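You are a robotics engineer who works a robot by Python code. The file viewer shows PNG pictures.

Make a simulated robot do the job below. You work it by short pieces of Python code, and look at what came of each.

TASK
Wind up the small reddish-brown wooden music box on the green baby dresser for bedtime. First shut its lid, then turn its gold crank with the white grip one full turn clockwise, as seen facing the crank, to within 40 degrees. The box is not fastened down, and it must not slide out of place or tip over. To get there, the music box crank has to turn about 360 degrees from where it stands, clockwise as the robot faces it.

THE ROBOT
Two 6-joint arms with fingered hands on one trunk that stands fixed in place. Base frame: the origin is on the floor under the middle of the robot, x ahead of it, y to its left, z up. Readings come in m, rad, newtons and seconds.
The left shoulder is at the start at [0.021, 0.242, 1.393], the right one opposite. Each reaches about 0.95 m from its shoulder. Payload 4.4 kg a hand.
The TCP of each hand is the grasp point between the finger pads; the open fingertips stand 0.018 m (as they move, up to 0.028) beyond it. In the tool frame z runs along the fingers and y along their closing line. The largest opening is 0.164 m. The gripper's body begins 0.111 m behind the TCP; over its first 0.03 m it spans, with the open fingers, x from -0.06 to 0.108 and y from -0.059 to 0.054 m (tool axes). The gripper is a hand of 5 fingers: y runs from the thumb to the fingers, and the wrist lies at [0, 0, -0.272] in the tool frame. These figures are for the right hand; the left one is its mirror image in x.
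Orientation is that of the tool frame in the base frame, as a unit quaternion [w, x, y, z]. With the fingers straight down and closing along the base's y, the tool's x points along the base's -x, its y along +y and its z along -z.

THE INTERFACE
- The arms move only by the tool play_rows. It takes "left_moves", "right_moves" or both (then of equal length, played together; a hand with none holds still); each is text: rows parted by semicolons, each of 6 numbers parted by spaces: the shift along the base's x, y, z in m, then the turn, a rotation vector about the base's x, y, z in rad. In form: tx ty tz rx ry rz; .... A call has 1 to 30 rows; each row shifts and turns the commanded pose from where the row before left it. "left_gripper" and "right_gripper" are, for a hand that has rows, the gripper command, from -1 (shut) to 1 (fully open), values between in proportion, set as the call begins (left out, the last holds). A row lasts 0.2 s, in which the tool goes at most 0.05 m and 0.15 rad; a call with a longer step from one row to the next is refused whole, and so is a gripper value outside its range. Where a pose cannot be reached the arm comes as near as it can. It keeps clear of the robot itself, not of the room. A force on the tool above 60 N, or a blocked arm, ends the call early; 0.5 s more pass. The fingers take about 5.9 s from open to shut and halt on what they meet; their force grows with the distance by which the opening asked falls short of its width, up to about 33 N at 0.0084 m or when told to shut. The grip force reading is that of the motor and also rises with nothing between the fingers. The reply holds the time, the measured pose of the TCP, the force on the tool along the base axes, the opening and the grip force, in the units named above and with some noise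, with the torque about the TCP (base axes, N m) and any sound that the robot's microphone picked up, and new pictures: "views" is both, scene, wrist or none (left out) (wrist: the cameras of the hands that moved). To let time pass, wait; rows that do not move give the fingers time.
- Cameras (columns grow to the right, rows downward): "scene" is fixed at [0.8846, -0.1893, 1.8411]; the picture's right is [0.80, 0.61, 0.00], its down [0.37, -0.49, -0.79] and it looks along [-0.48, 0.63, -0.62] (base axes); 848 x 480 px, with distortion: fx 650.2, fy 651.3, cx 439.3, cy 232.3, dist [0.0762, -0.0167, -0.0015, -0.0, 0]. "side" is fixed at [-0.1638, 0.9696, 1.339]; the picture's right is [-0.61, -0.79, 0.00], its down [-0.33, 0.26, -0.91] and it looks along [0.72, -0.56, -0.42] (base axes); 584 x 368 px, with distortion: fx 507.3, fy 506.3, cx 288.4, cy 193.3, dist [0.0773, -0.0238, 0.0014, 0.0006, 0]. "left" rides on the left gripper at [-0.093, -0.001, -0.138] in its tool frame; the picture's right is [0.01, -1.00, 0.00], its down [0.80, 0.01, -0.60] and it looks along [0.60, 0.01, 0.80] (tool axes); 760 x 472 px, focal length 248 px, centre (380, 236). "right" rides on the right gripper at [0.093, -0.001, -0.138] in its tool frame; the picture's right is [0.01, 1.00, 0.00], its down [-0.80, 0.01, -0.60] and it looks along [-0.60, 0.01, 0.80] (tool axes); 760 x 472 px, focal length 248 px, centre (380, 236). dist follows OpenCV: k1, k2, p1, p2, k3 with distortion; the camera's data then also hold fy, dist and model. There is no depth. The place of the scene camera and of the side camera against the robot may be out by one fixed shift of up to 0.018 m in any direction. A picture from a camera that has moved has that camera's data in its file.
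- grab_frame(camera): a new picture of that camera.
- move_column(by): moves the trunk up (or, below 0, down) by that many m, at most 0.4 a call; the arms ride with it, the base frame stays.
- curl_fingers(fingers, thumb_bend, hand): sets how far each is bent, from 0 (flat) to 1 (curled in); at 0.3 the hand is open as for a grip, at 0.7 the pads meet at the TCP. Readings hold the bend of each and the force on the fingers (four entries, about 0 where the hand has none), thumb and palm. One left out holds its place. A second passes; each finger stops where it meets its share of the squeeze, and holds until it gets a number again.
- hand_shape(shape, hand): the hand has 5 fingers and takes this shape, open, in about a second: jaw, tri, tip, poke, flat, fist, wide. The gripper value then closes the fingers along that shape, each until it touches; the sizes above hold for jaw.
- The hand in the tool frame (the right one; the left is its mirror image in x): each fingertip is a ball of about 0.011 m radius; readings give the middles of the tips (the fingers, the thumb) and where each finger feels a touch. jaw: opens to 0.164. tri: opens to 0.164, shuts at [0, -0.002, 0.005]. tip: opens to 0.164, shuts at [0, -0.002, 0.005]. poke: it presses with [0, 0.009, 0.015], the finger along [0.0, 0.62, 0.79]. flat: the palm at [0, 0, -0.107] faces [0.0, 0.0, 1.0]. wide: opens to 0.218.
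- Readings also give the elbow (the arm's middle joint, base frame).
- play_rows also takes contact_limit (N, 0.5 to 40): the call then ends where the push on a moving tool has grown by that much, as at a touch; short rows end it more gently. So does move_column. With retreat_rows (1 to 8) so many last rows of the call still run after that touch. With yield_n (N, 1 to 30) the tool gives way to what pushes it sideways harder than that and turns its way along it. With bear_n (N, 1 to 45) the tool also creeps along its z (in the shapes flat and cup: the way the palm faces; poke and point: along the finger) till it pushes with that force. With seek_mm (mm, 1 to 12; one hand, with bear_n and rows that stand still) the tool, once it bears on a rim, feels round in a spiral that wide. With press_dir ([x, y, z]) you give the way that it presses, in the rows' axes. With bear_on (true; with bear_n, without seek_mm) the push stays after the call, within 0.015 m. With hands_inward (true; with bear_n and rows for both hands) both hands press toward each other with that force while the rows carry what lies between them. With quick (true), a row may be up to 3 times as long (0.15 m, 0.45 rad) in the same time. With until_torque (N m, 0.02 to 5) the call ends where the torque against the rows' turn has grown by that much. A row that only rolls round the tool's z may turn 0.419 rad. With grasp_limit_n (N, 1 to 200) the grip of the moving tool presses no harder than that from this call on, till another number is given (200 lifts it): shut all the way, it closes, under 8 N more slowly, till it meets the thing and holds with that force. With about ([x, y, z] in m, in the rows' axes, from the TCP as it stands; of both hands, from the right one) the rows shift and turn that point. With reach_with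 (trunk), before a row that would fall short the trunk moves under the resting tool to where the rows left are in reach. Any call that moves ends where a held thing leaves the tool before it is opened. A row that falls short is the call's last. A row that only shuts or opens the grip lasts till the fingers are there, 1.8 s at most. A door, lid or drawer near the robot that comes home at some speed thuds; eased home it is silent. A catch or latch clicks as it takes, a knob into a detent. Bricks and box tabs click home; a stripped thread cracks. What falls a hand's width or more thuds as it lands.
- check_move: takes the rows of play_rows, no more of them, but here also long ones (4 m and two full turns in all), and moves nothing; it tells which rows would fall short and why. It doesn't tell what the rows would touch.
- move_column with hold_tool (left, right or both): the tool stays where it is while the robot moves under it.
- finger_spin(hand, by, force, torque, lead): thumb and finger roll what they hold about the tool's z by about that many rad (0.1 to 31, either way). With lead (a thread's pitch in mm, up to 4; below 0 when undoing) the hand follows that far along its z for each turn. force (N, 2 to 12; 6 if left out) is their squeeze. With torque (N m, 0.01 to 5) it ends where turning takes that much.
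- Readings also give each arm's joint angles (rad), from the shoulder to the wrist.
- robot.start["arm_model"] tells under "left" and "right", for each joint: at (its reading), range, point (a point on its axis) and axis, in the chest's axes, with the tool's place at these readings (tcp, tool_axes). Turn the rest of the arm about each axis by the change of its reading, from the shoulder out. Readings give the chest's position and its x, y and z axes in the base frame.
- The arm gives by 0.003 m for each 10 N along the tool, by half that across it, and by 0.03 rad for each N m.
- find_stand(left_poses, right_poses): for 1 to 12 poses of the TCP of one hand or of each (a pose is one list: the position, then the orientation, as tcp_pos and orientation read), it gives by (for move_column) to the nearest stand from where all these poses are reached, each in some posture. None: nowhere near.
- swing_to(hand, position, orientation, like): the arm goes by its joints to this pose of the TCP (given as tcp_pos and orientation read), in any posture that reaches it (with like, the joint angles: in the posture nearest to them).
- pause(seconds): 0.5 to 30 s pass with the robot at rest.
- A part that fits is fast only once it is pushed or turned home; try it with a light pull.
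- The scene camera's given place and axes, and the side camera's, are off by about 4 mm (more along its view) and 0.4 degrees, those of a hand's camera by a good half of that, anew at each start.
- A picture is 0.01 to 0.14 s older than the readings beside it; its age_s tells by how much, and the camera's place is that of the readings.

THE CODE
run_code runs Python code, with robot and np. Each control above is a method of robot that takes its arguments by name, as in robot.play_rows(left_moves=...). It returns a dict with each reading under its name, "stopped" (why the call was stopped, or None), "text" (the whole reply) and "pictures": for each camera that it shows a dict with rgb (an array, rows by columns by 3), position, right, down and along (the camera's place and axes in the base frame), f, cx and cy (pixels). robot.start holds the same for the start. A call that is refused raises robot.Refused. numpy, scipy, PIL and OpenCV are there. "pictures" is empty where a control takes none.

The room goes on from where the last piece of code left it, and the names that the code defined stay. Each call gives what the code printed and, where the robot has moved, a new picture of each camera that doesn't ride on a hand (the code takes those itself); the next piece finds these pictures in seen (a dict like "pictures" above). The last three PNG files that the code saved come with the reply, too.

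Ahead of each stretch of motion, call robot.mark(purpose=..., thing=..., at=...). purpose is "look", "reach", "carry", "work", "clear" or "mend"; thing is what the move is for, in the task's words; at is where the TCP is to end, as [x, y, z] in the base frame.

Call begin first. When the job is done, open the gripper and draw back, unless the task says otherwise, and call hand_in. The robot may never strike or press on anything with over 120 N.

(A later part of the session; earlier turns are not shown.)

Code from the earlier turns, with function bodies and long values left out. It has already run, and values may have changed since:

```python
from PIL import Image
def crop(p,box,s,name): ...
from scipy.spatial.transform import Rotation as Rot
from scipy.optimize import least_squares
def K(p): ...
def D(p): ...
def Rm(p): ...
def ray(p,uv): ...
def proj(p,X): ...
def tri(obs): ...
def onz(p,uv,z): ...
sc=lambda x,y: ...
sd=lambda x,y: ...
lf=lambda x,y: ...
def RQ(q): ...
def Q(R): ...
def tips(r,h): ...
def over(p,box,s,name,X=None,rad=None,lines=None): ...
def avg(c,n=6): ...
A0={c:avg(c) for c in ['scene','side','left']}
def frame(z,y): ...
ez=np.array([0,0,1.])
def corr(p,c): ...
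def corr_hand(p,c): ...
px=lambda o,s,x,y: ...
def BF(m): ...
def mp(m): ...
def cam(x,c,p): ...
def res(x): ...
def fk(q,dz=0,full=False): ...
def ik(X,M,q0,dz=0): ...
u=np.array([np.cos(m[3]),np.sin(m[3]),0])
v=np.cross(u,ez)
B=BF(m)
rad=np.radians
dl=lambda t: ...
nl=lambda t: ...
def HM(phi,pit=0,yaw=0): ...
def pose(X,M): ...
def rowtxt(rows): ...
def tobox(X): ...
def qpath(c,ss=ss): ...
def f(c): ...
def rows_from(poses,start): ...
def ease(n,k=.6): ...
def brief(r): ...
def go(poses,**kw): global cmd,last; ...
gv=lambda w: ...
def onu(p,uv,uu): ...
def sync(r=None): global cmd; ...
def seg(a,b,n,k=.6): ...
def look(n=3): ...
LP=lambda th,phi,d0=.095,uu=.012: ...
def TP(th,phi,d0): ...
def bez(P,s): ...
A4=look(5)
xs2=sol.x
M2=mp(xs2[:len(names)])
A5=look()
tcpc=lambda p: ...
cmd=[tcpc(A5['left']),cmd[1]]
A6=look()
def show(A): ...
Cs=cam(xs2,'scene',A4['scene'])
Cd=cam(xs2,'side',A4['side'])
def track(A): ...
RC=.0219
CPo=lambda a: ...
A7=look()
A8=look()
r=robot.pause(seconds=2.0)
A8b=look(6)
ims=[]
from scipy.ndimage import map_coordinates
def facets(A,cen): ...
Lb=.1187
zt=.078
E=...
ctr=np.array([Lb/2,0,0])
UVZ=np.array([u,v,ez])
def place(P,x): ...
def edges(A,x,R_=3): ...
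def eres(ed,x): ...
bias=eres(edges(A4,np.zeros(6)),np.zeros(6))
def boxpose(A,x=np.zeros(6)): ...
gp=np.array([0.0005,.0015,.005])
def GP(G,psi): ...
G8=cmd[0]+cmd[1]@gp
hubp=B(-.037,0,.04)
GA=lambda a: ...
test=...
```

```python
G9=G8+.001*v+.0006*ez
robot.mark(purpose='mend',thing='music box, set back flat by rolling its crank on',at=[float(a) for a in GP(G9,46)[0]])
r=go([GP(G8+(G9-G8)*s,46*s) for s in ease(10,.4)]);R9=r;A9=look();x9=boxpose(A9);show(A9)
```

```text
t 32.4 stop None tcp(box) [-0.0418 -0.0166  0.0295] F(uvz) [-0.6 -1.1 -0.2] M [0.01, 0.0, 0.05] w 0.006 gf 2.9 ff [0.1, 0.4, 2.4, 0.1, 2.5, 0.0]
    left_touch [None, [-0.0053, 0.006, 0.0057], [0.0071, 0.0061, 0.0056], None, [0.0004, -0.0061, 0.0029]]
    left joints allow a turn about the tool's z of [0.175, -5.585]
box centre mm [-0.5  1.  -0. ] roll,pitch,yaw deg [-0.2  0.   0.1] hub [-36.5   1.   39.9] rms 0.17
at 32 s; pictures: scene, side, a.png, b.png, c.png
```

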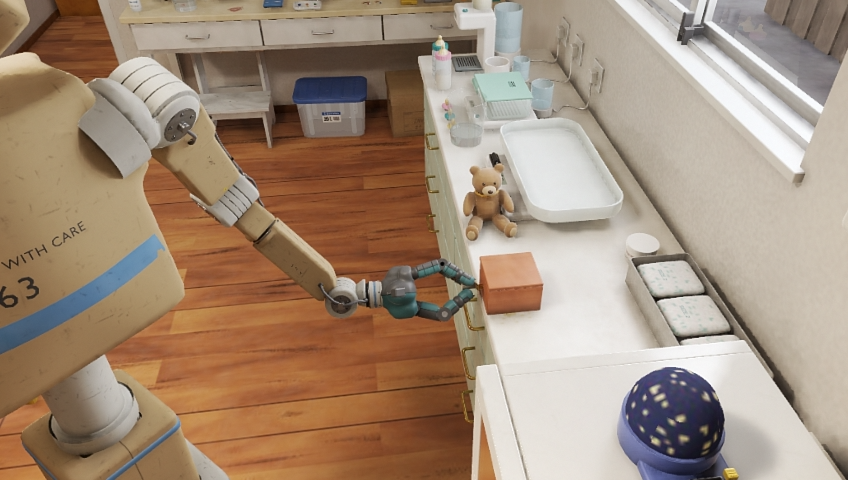

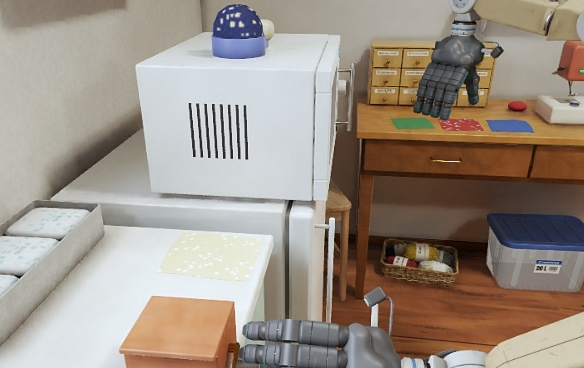

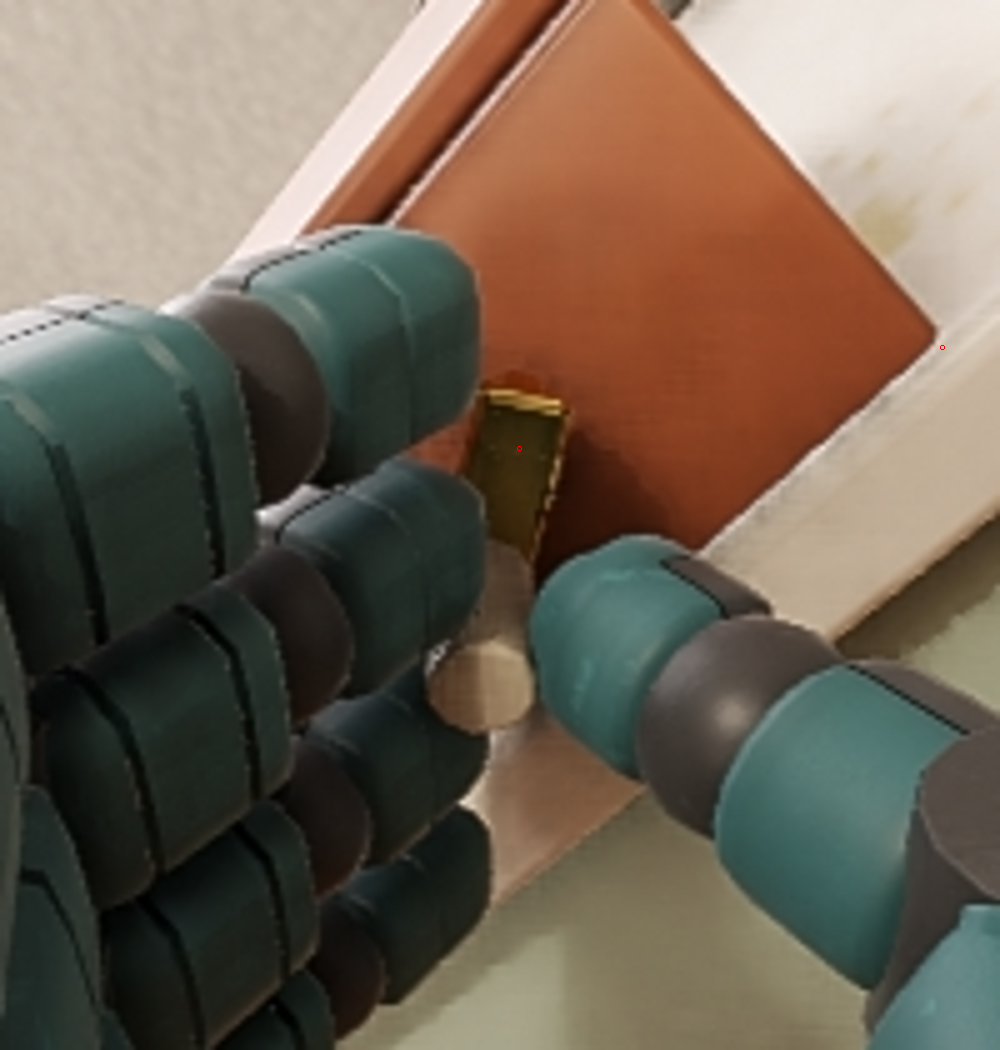

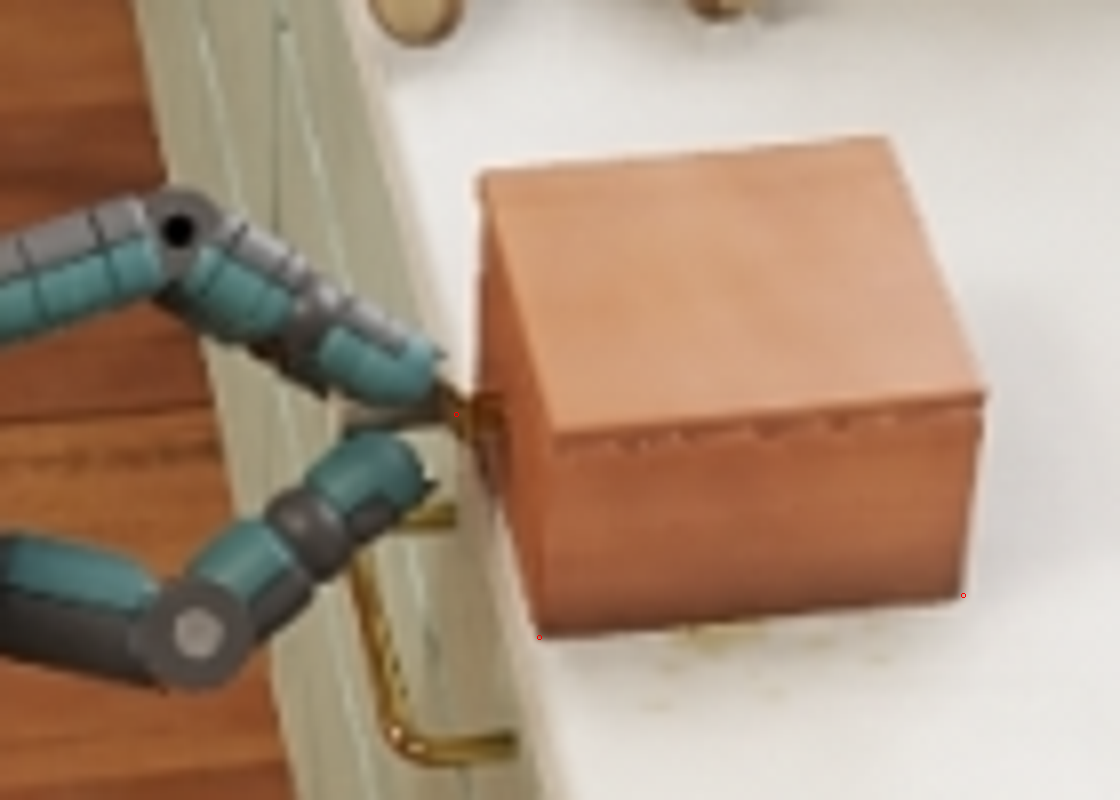

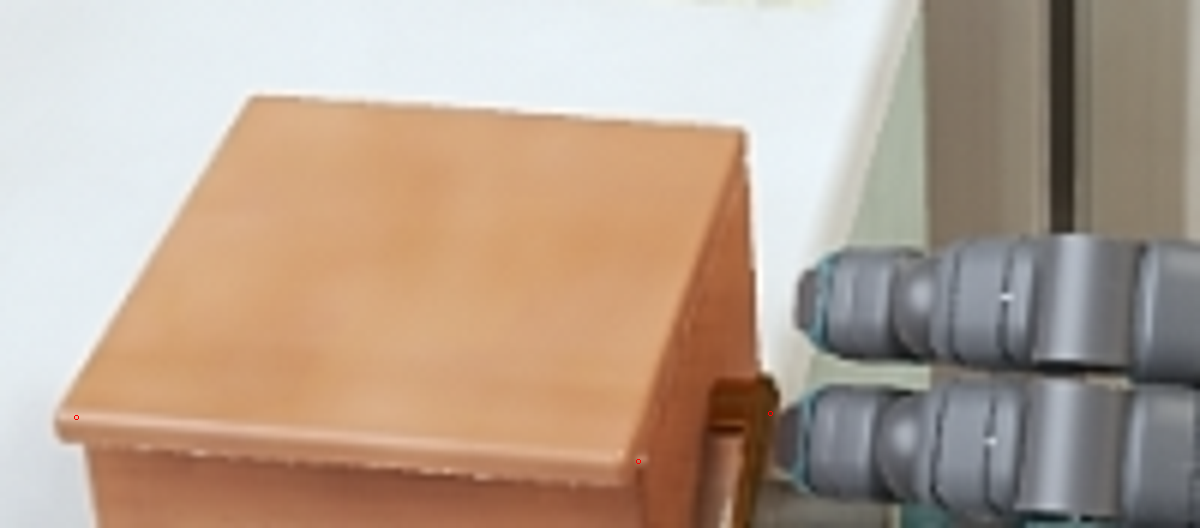

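```python
robot.mark(purpose='reach',thing='white grip of the crank, with the wrist wound back',at=[float(a) for a in GP(G9,-175)[0]])
Xh=cmd[0].copy()
path=[(Xh,HM(90+46))]*2+[(Xh,HM(90+46-221*s)) for s in ease(15,.5)]
try:
    r=go(path,left_gripper=gv(.028))
except robot.Refused as e:
    print('refused',e)
    r=go([(Xh,HM(136))]*2+[GP(G9,46-221*s) for s in ease(28,.07)],left_gripper=gv(.028))
R10=r;A10=look();x10=boxpose(A10);show(A10)
print(tobox(cmd[0]),tobox(tcpc(A10['left'])),np.degrees(UVZ@(RQ(r['left_orientation'])*Rot.from_matrix(cmd[1]).inv()).as_rotvec()))
over(cam(xs2,'left',A10['left']),(300,120,460,300),6,'a.png',[M2['hub'],G9-.009*u])
```

```text
t 37.2 stop None tcp(box) [-0.0416 -0.0169  0.0299] F(uvz) [ 0.8 -0.1  0.2] M [0.0, -0.04, -0.01] w 0.0272 gf 0.0 ff [0.1, 0.1, 0.0, 0.0, 0.0, 0.1]
    left joints allow a turn about the tool's z of [4.014, -1.745]
box centre mm [-0.4  1.1  0. ] roll,pitch,yaw deg [-0.1  0.1  0.3] hub [-36.5   1.6  39.9] rms 0.17
[[-0.0421 -0.0167  0.0279]] [[-0.0427 -0.0167  0.0294]] [ 0.1561 -0.5859  0.1451]
at 37 s; pictures: scene, side, b.png, c.png, a.png
```

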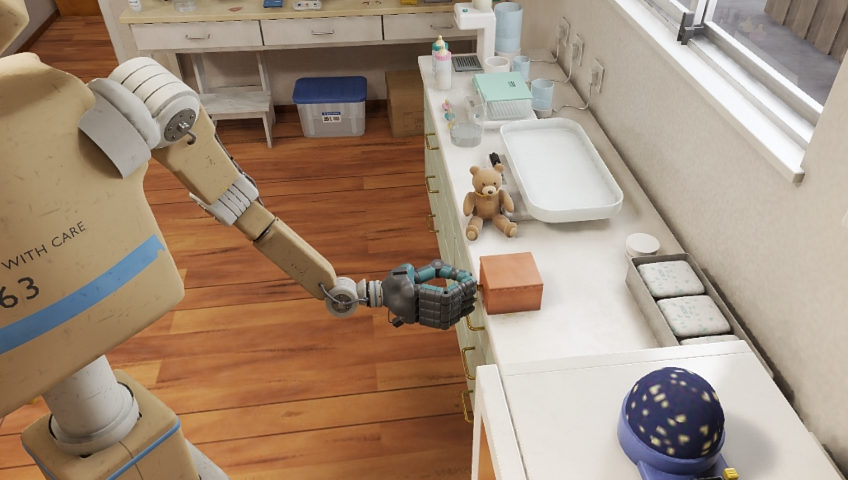

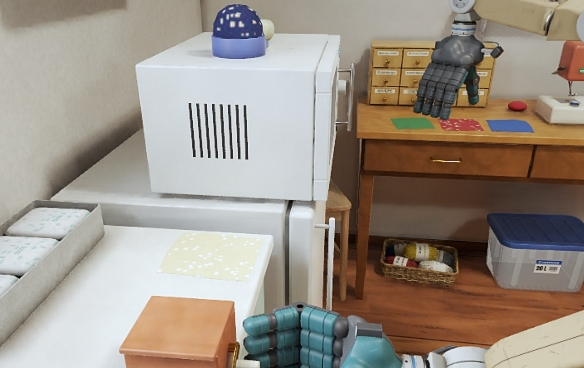

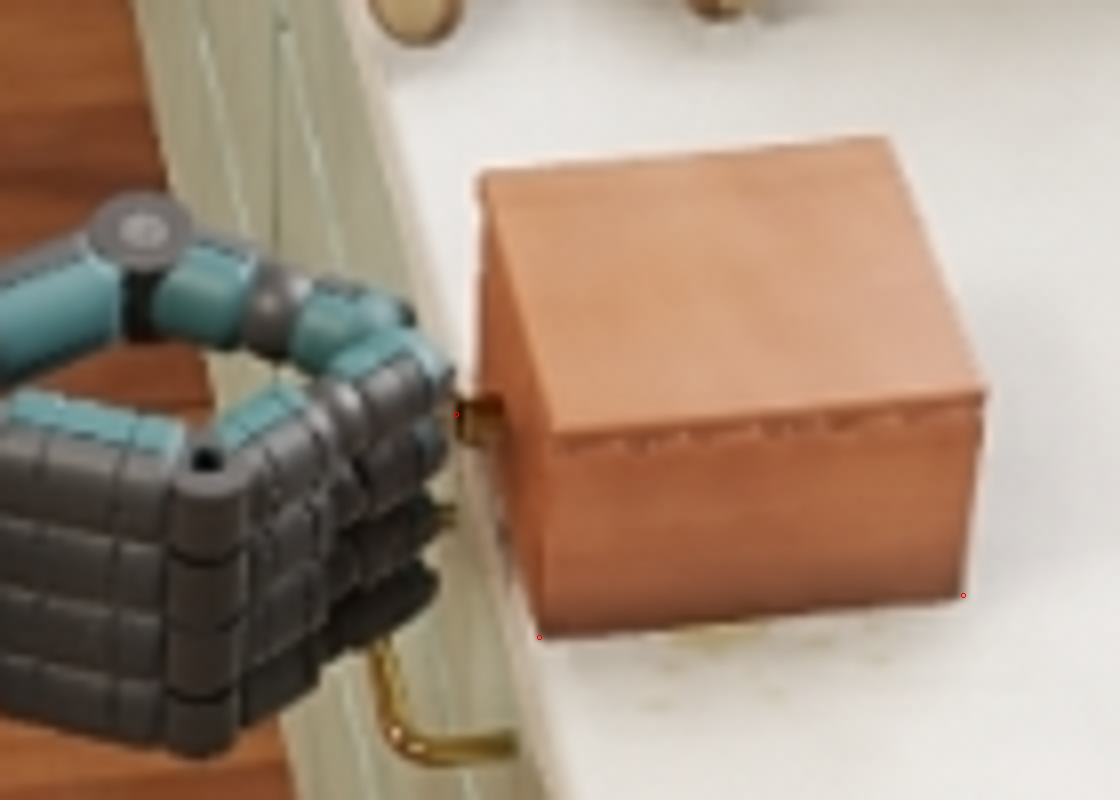

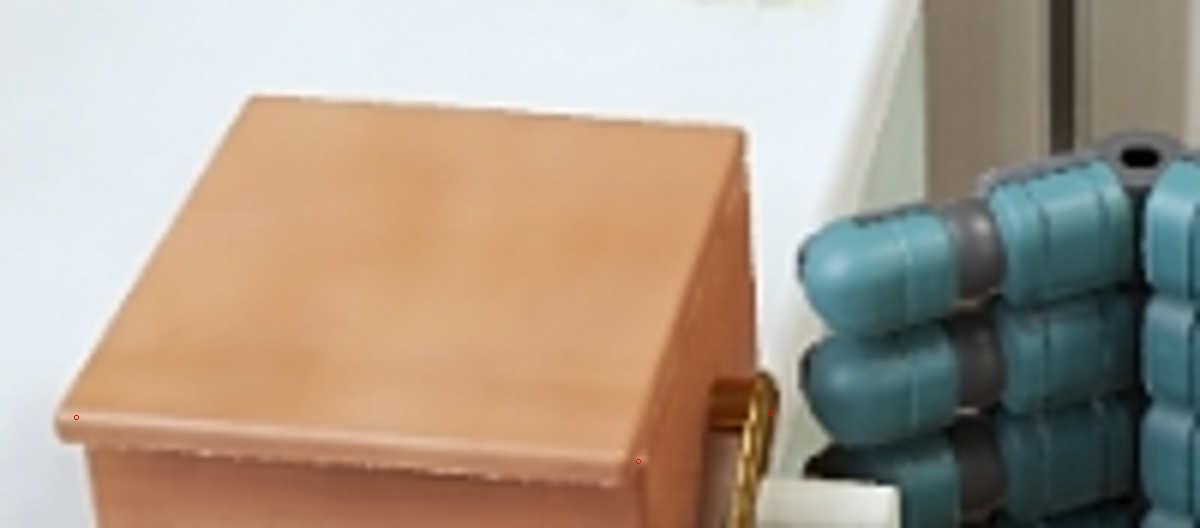

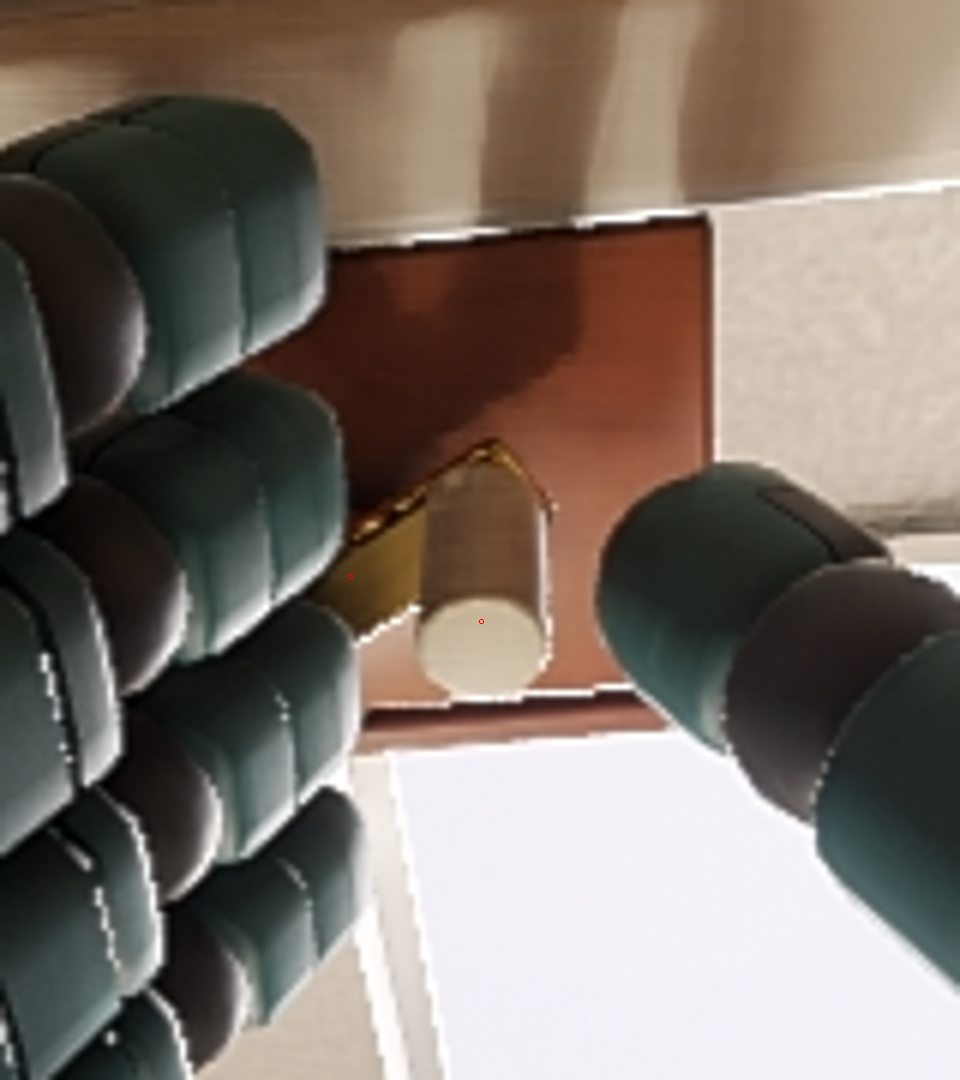

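```python
p=cam(xs2,'left',A10['left'])
def ang2(p,a,b,uu=-.0165):
    d=tobox(onu(p,b,uu))[0]-tobox(onu(p,a,uu))[0];return np.degrees(np.arctan2(-d[2],d[1]))%360
print(ang2(p,px((300,120),6,352,548),px((300,120),6,492,452)),ang2(p,px((300,120),6,358,640),px((300,120),6,417,603)))
gn=onu(p,px((300,120),6,483,648),-.0463);gw=onu(p,np.array([375.7,226.3]),-.0463);print(tobox(gn),tobox(gw))
tgt=(cmd[0]+gn-gw,cmd[1])
r=go([tgt]*6,left_gripper=-1,grasp_limit_n=3.0);R11=r;A11=look();x11=boxpose(A11);print(r['left_fingertips'],tobox(cmd[0]),tobox(tcpc(A11['left'])))
over(cam(xs2,'left',A11['left']),(300,120,460,300),6,'a.png',[M2['hub']])
```

```text
148.5689434231363 149.7344501091928
[[-0.0463 -0.018   0.032 ]] [[-0.0463 -0.0152  0.0307]]
t 38.9 stop None tcp(box) [-0.0417 -0.0191  0.0304] F(uvz) [ 1.  -1.  -0.4] M [0.0, -0.01, -0.02] w 0.0045 gf 2.5 ff [0.0, 1.8, 0.6, 0.0, 3.4, 0.0]
    left_mean force [-0.36, 0.29, 0.19]
    left_touch [None, [-0.0049, 0.0068, 0.0055], [0.0057, 0.0056, 0.0062], None, [-0.0001, -0.0061, 0.0041]]
    right_mean force [0.08, -0.13, -0.13]
    left joints allow a turn about the tool's z of [4.014, -1.745]
box centre mm [-0.4  1.1  0. ] roll,pitch,yaw deg [-0.1  0.1  0.3] hub [-36.4   1.5  39.9] rms 0.17
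[[-0.0434, 0.0114, 0.0066], [-0.0142, 0.0123, 0.0059], [0.0137, 0.0115, 0.0056], [0.0424, 0.0123, 0.0056], [0.0, -0.0177, 0.0037]] [[-0.0421 -0.0195  0.0292]] [[-0.0409 -0.0192  0.0298]]
at 39 s; pictures: scene, side, a.png
```

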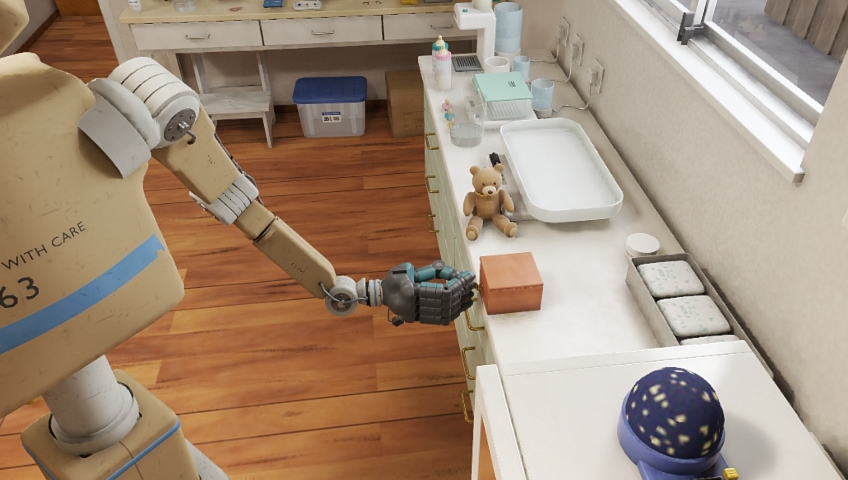

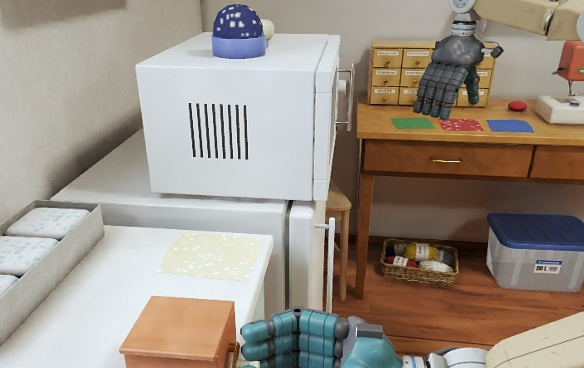

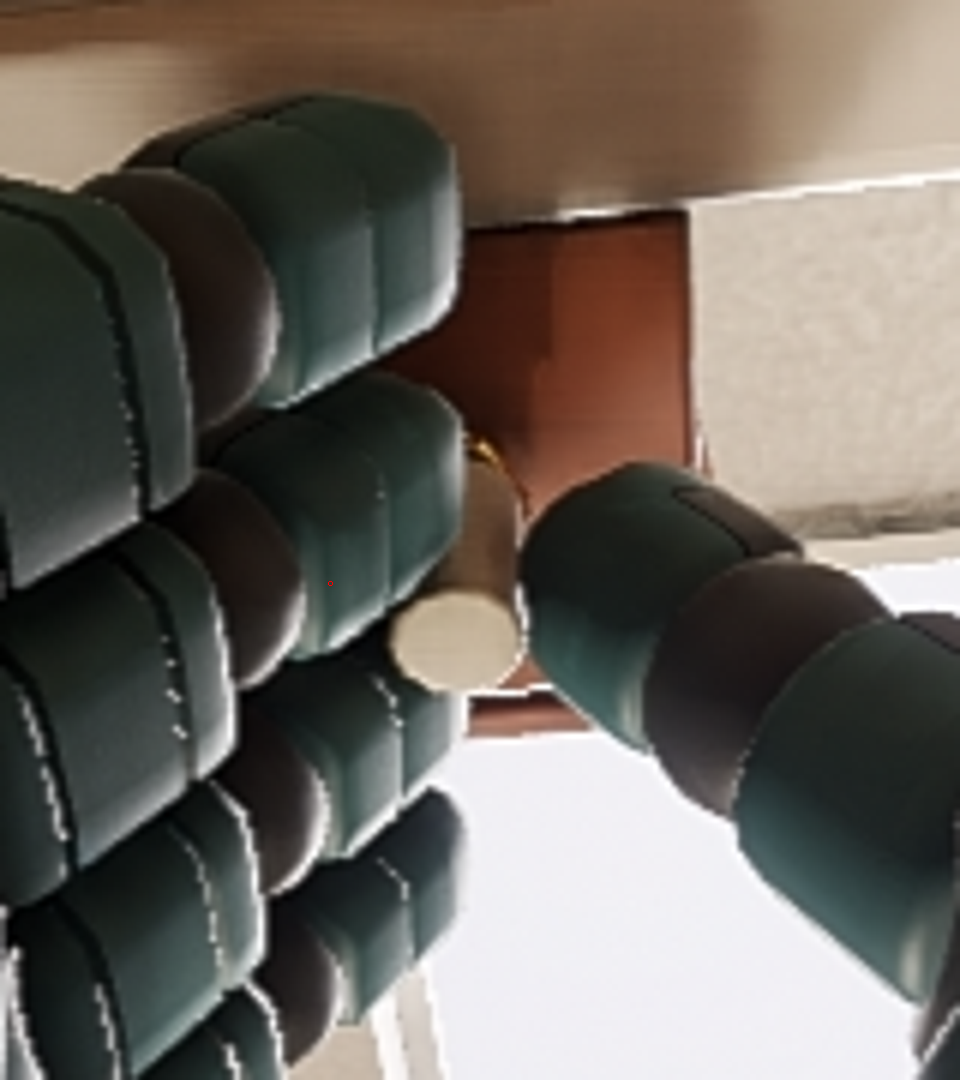

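```python
Hc=B(0,.001,.0397);Xg,Mg=cmd[0].copy(),cmd[1].copy()
def WP(d):
    R=Rot.from_rotvec(u*rad(d));return (Hc+R.apply(Xg-Hc),R.as_matrix()@Mg)
robot.mark(purpose='work',thing='music box crank',at=[float(a) for a in WP(211)[0]])
r=go([WP(d) for d in 70*ease(11,.25)]);R12=r;A12=look();x12=boxpose(A12);show(A12);print(tobox(cmd[0]))
```

```text
t 41.5 stop None tcp(box) [-0.0419 -0.0164  0.0571] F(uvz) [0.  0.3 0.4] M [-0.03, -0.02, -0.05] w 0.0041 gf 2.8 ff [0.0, 2.7, 1.0, 0.1, 3.1, 0.1]
    left_touch [None, [-0.0065, 0.007, 0.0069], [0.0058, 0.0062, 0.007], None, [-0.0015, -0.0052, 0.0032]]
    left joints allow a turn about the tool's z of [2.793, -3.142]
box centre mm [-0.5  1.5 -0. ] roll,pitch,yaw deg [-0.2  0.1  0.5] hub [-36.5   2.2  39.8] rms 0.17
[[-0.0421 -0.0159  0.0553]]
at 41 s; pictures: scene, side, a.png, b.png, c.png
```

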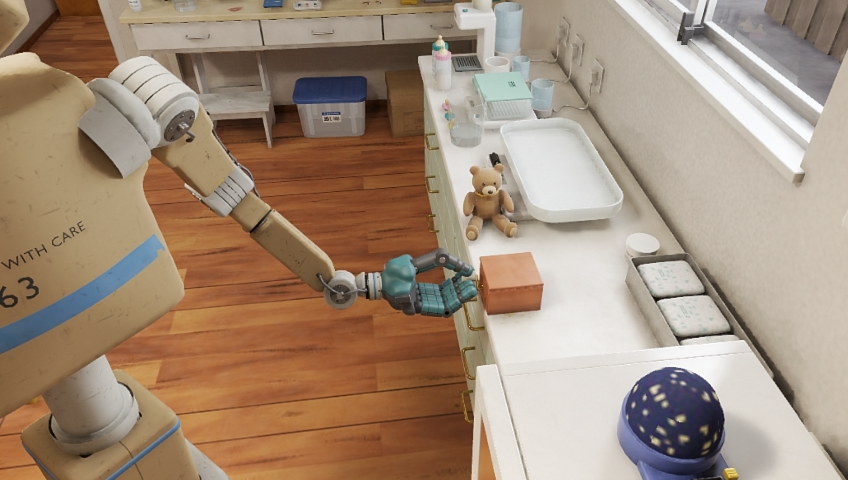

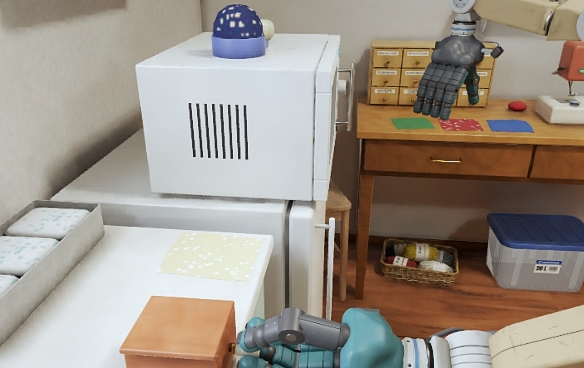

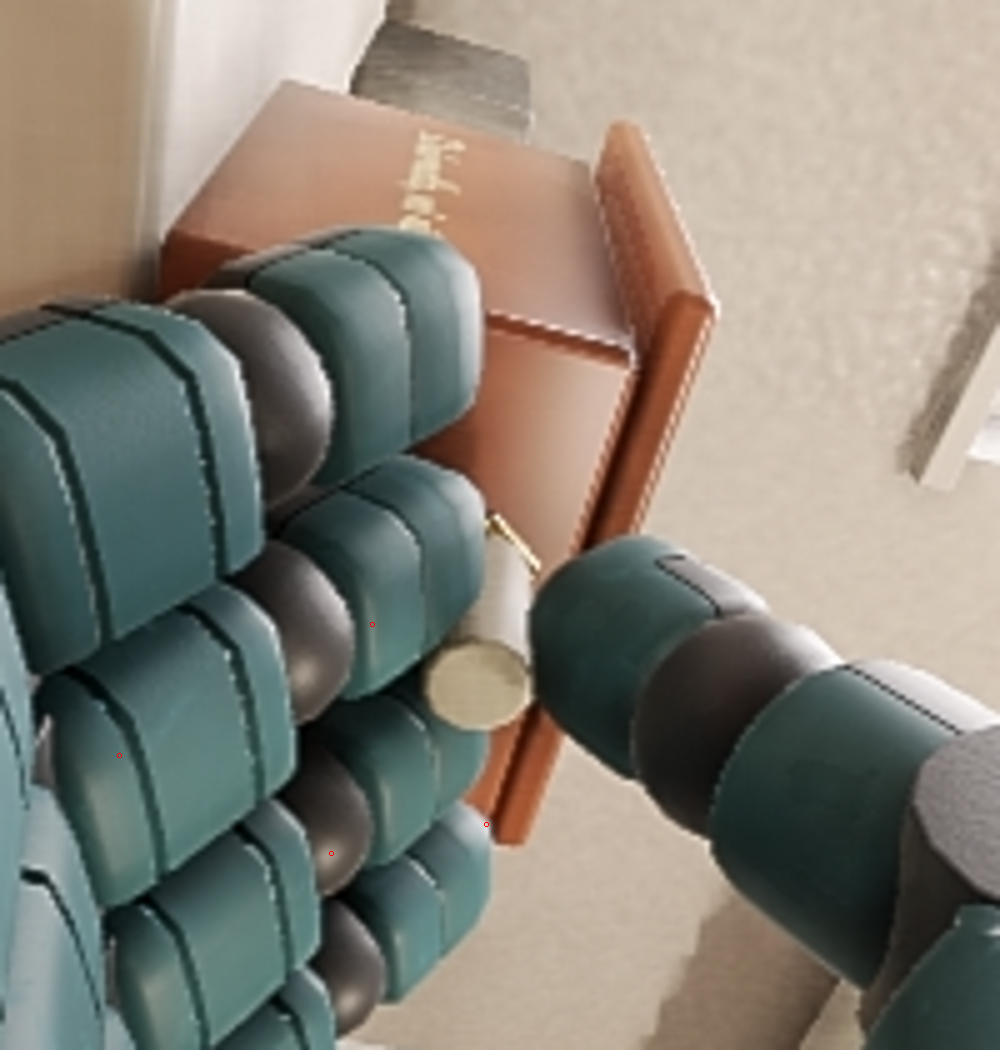

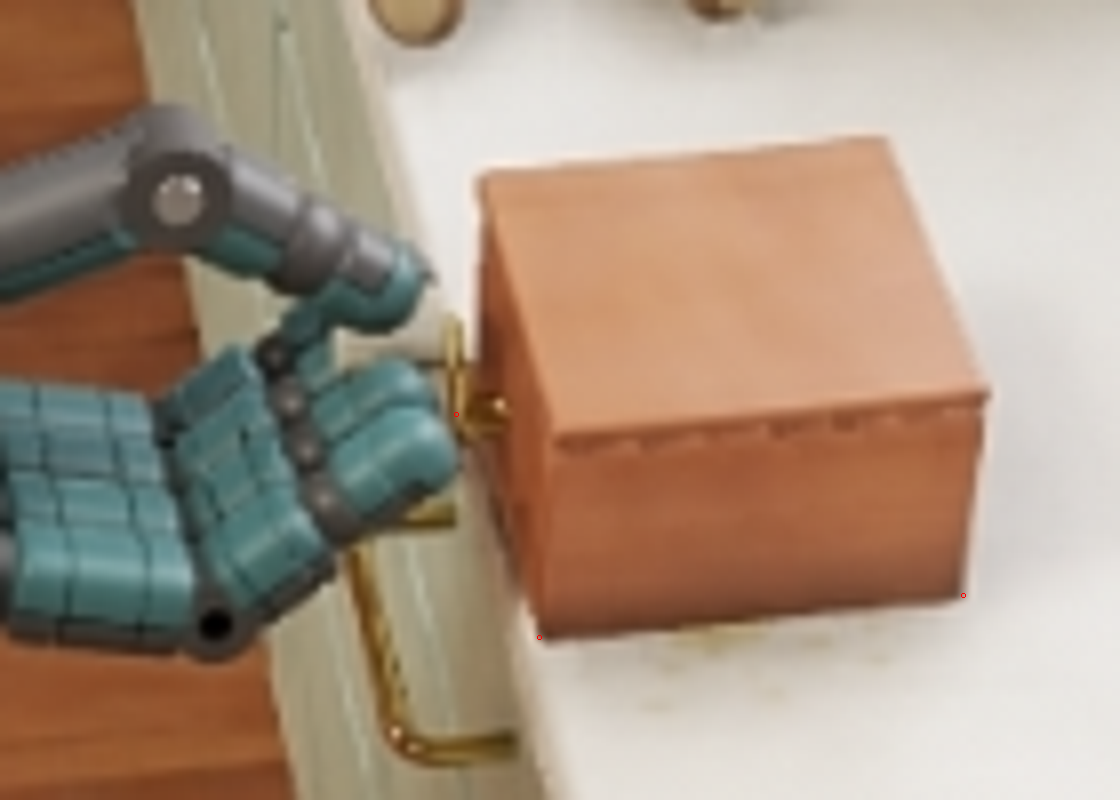

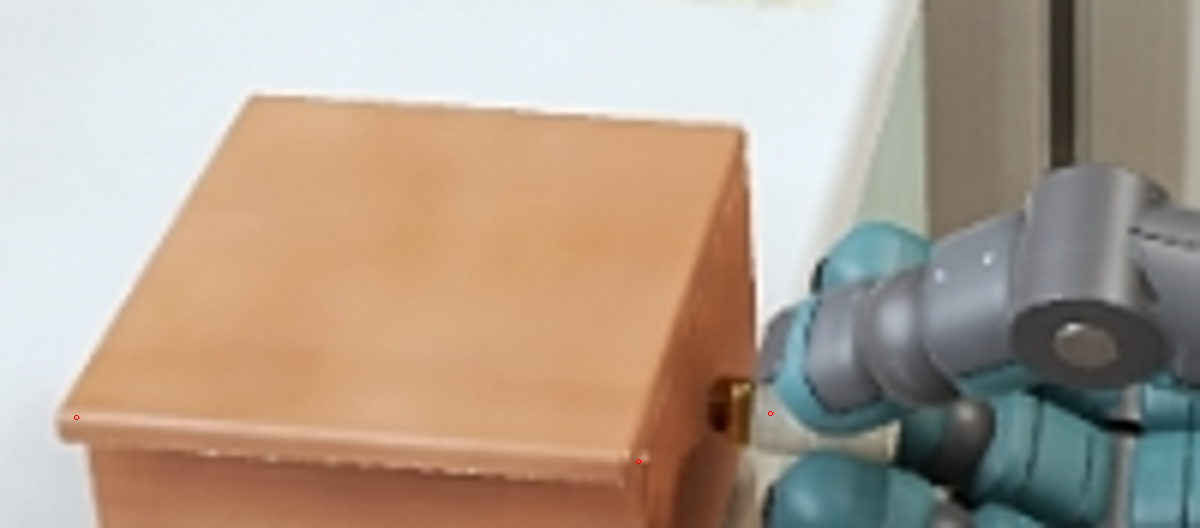

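```python
path=[WP(d) for d in 70+141*ease(21,.22)]
print(robot.check_move(left_moves=rowtxt(rows_from(path,cmd)))['text'].split('\n')[0])
r=go(path);R13=r;A13=look();x13=boxpose(A13);show(A13);print(tobox(cmd[0]))
```

```text
every row is in reach
t 46.5 stop None tcp(box) [-0.041   0.024   0.0395] F(uvz) [2.  0.4 0.1] M [0.01, 0.03, -0.01] w 0.0041 gf 2.8 ff [0.1, 2.8, 1.1, 0.0, 3.1, 0.0]
    left_touch [None, [-0.0058, 0.0068, 0.0065], [0.0058, 0.0064, 0.0071], None, [-0.001, -0.0048, 0.0031]]
    left joints allow a turn about the tool's z of [0.349, -5.585]
box centre mm [-0.7  1.4 -0. ] roll,pitch,yaw deg [-0.3  0.1  0.3] hub [-36.7   1.6  39.9] rms 0.18
[[-0.0421  0.024   0.0382]]
at 47 s; pictures: scene, side, a.png, b.png, c.png
```

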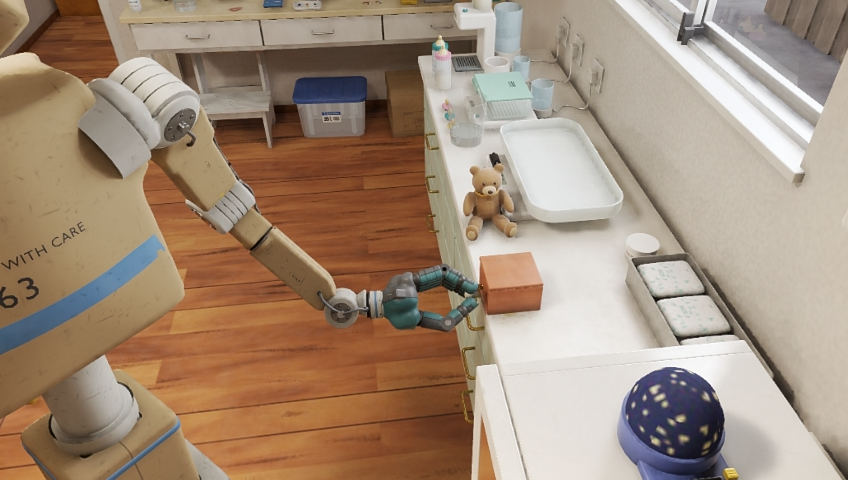

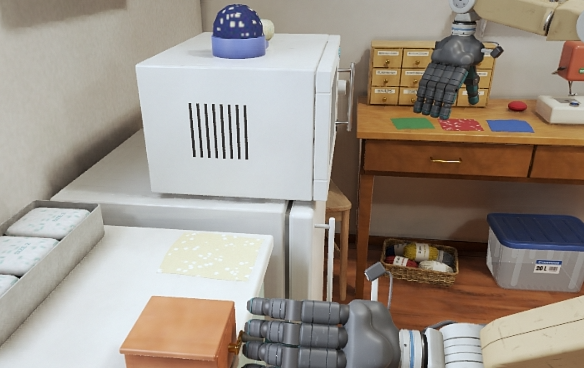

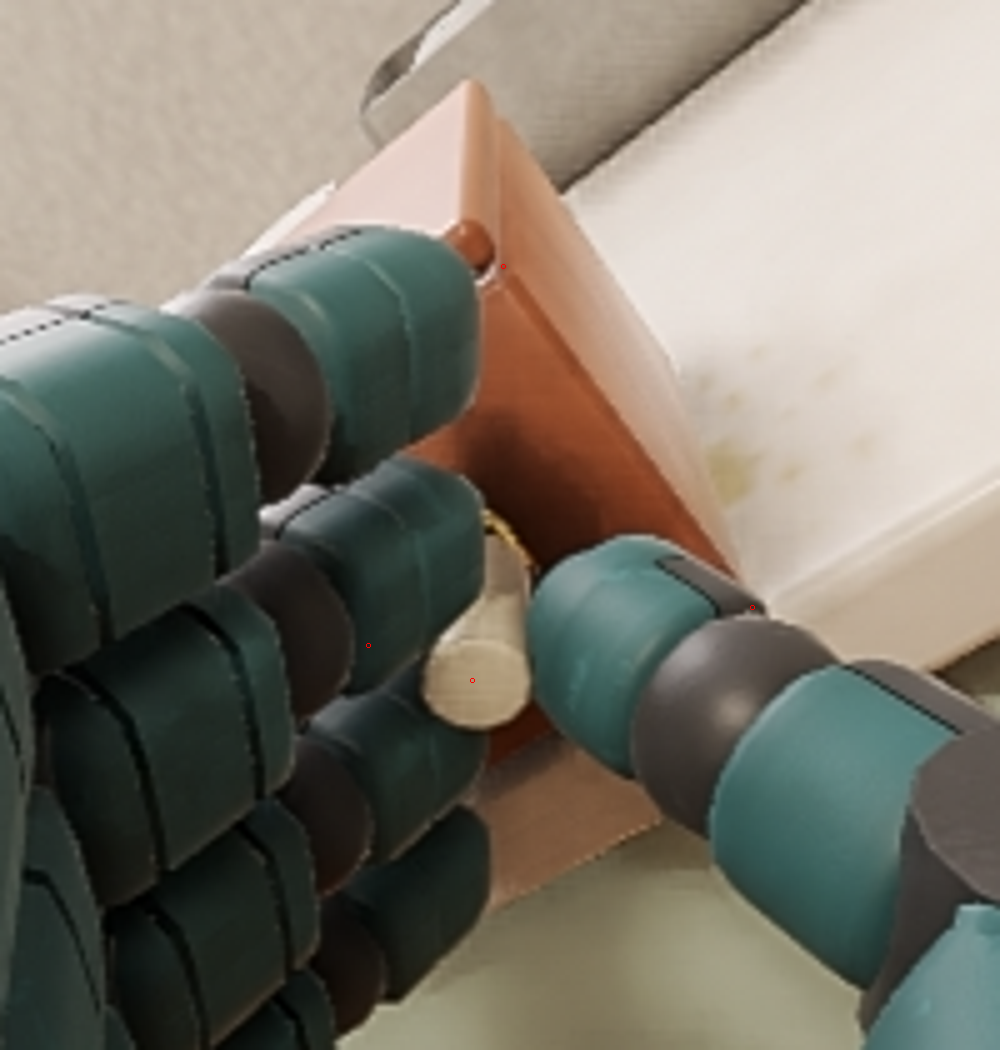

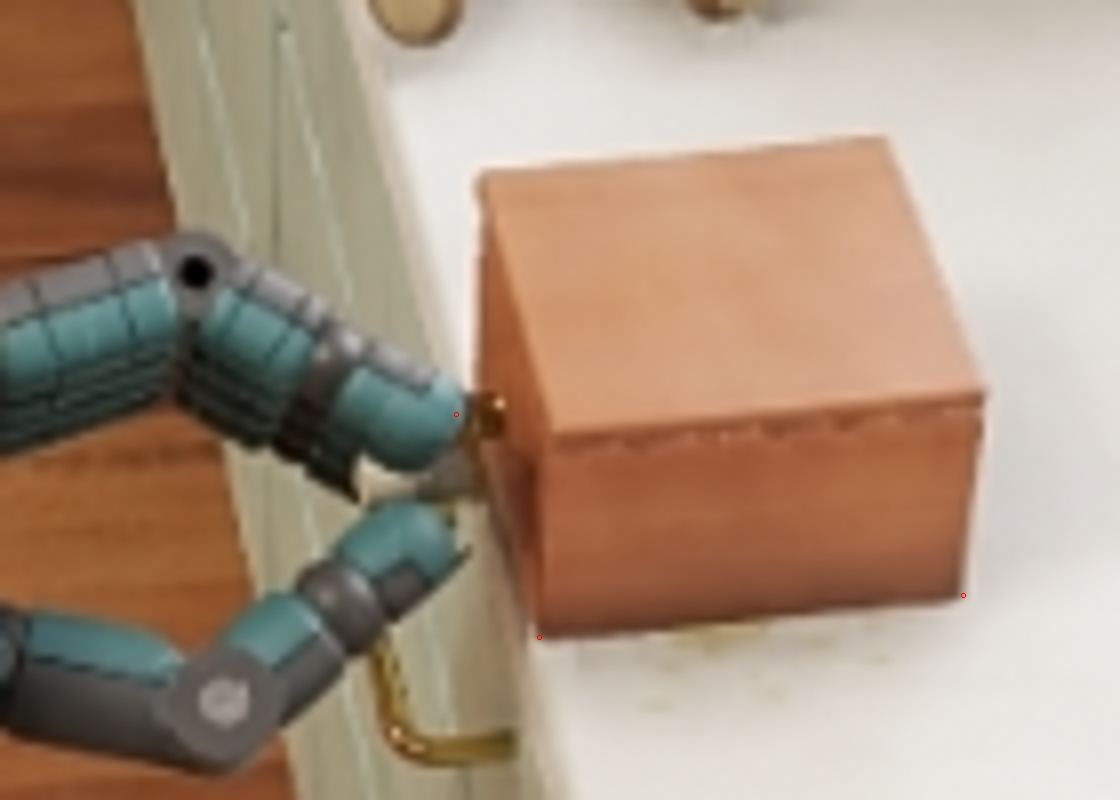

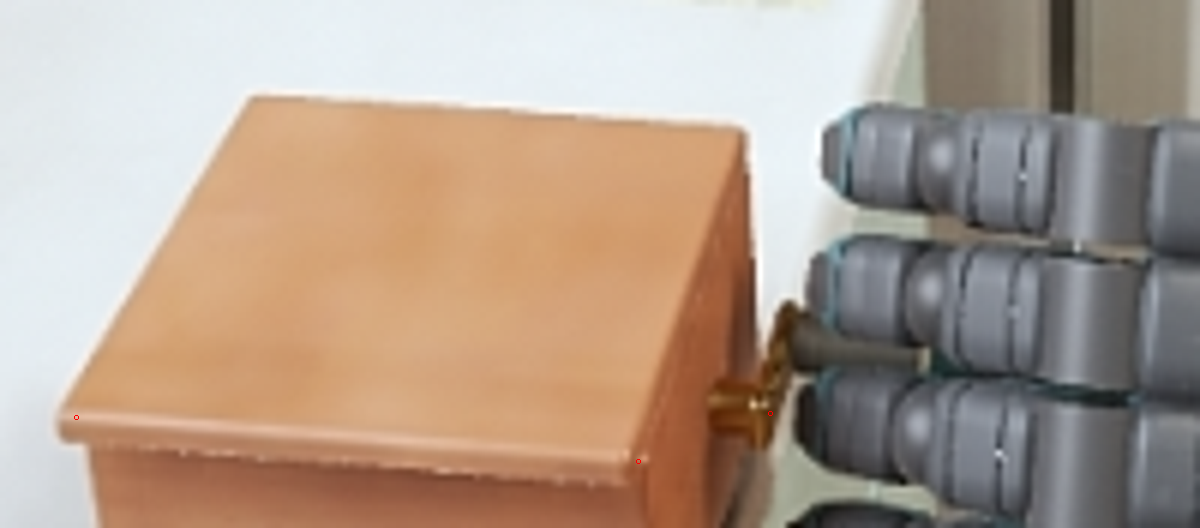

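```python
b0=tobox(cmd[0])[0]
ctrl=[b0,b0+(-.06,0,0),b0+(-.09,0,.01),b0+(-.105,0,.05)]
path=[(cmd[0].copy(),cmd[1])]*3+[(B(*bez(ctrl,s)),HM(126-36*s*s)) for s in ease(12,.6)]
ck=robot.check_move(left_moves=rowtxt(rows_from(path,cmd)))['text'].split('\n')[0];print(ck)
if ck.startswith('every'):
    robot.mark(purpose='clear',thing='music box crank',at=[float(a) for a in path[-1][0]])
    r=go(path,left_gripper=1);R14=r;A14=look();x14=boxpose(A14);show(A14)
    over(cam(xs2,'left',A14['left']),(310,130,430,240),9,'a.png',[M2['hub'],M2['grip_end']])
```

```text
every row is in reach
t 52.2 stop None tcp(box) [-0.1475  0.024   0.0893] F(uvz) [-0.  -0.1 -1. ] M [-0.01, -0.03, 0.0] w 0.164 gf 0.0 ff [0.0, 0.1, 0.0, 0.0, 0.1, 0.0]
    left joints allow a turn about the tool's z of [0.698, -5.061]
box centre mm [-0.7  1.4 -0. ] roll,pitch,yaw deg [-0.3  0.   0.3] hub [-36.7   1.6  39.9] rms 0.18
at 52 s; pictures: scene, side, b.png, c.png, a.png
```

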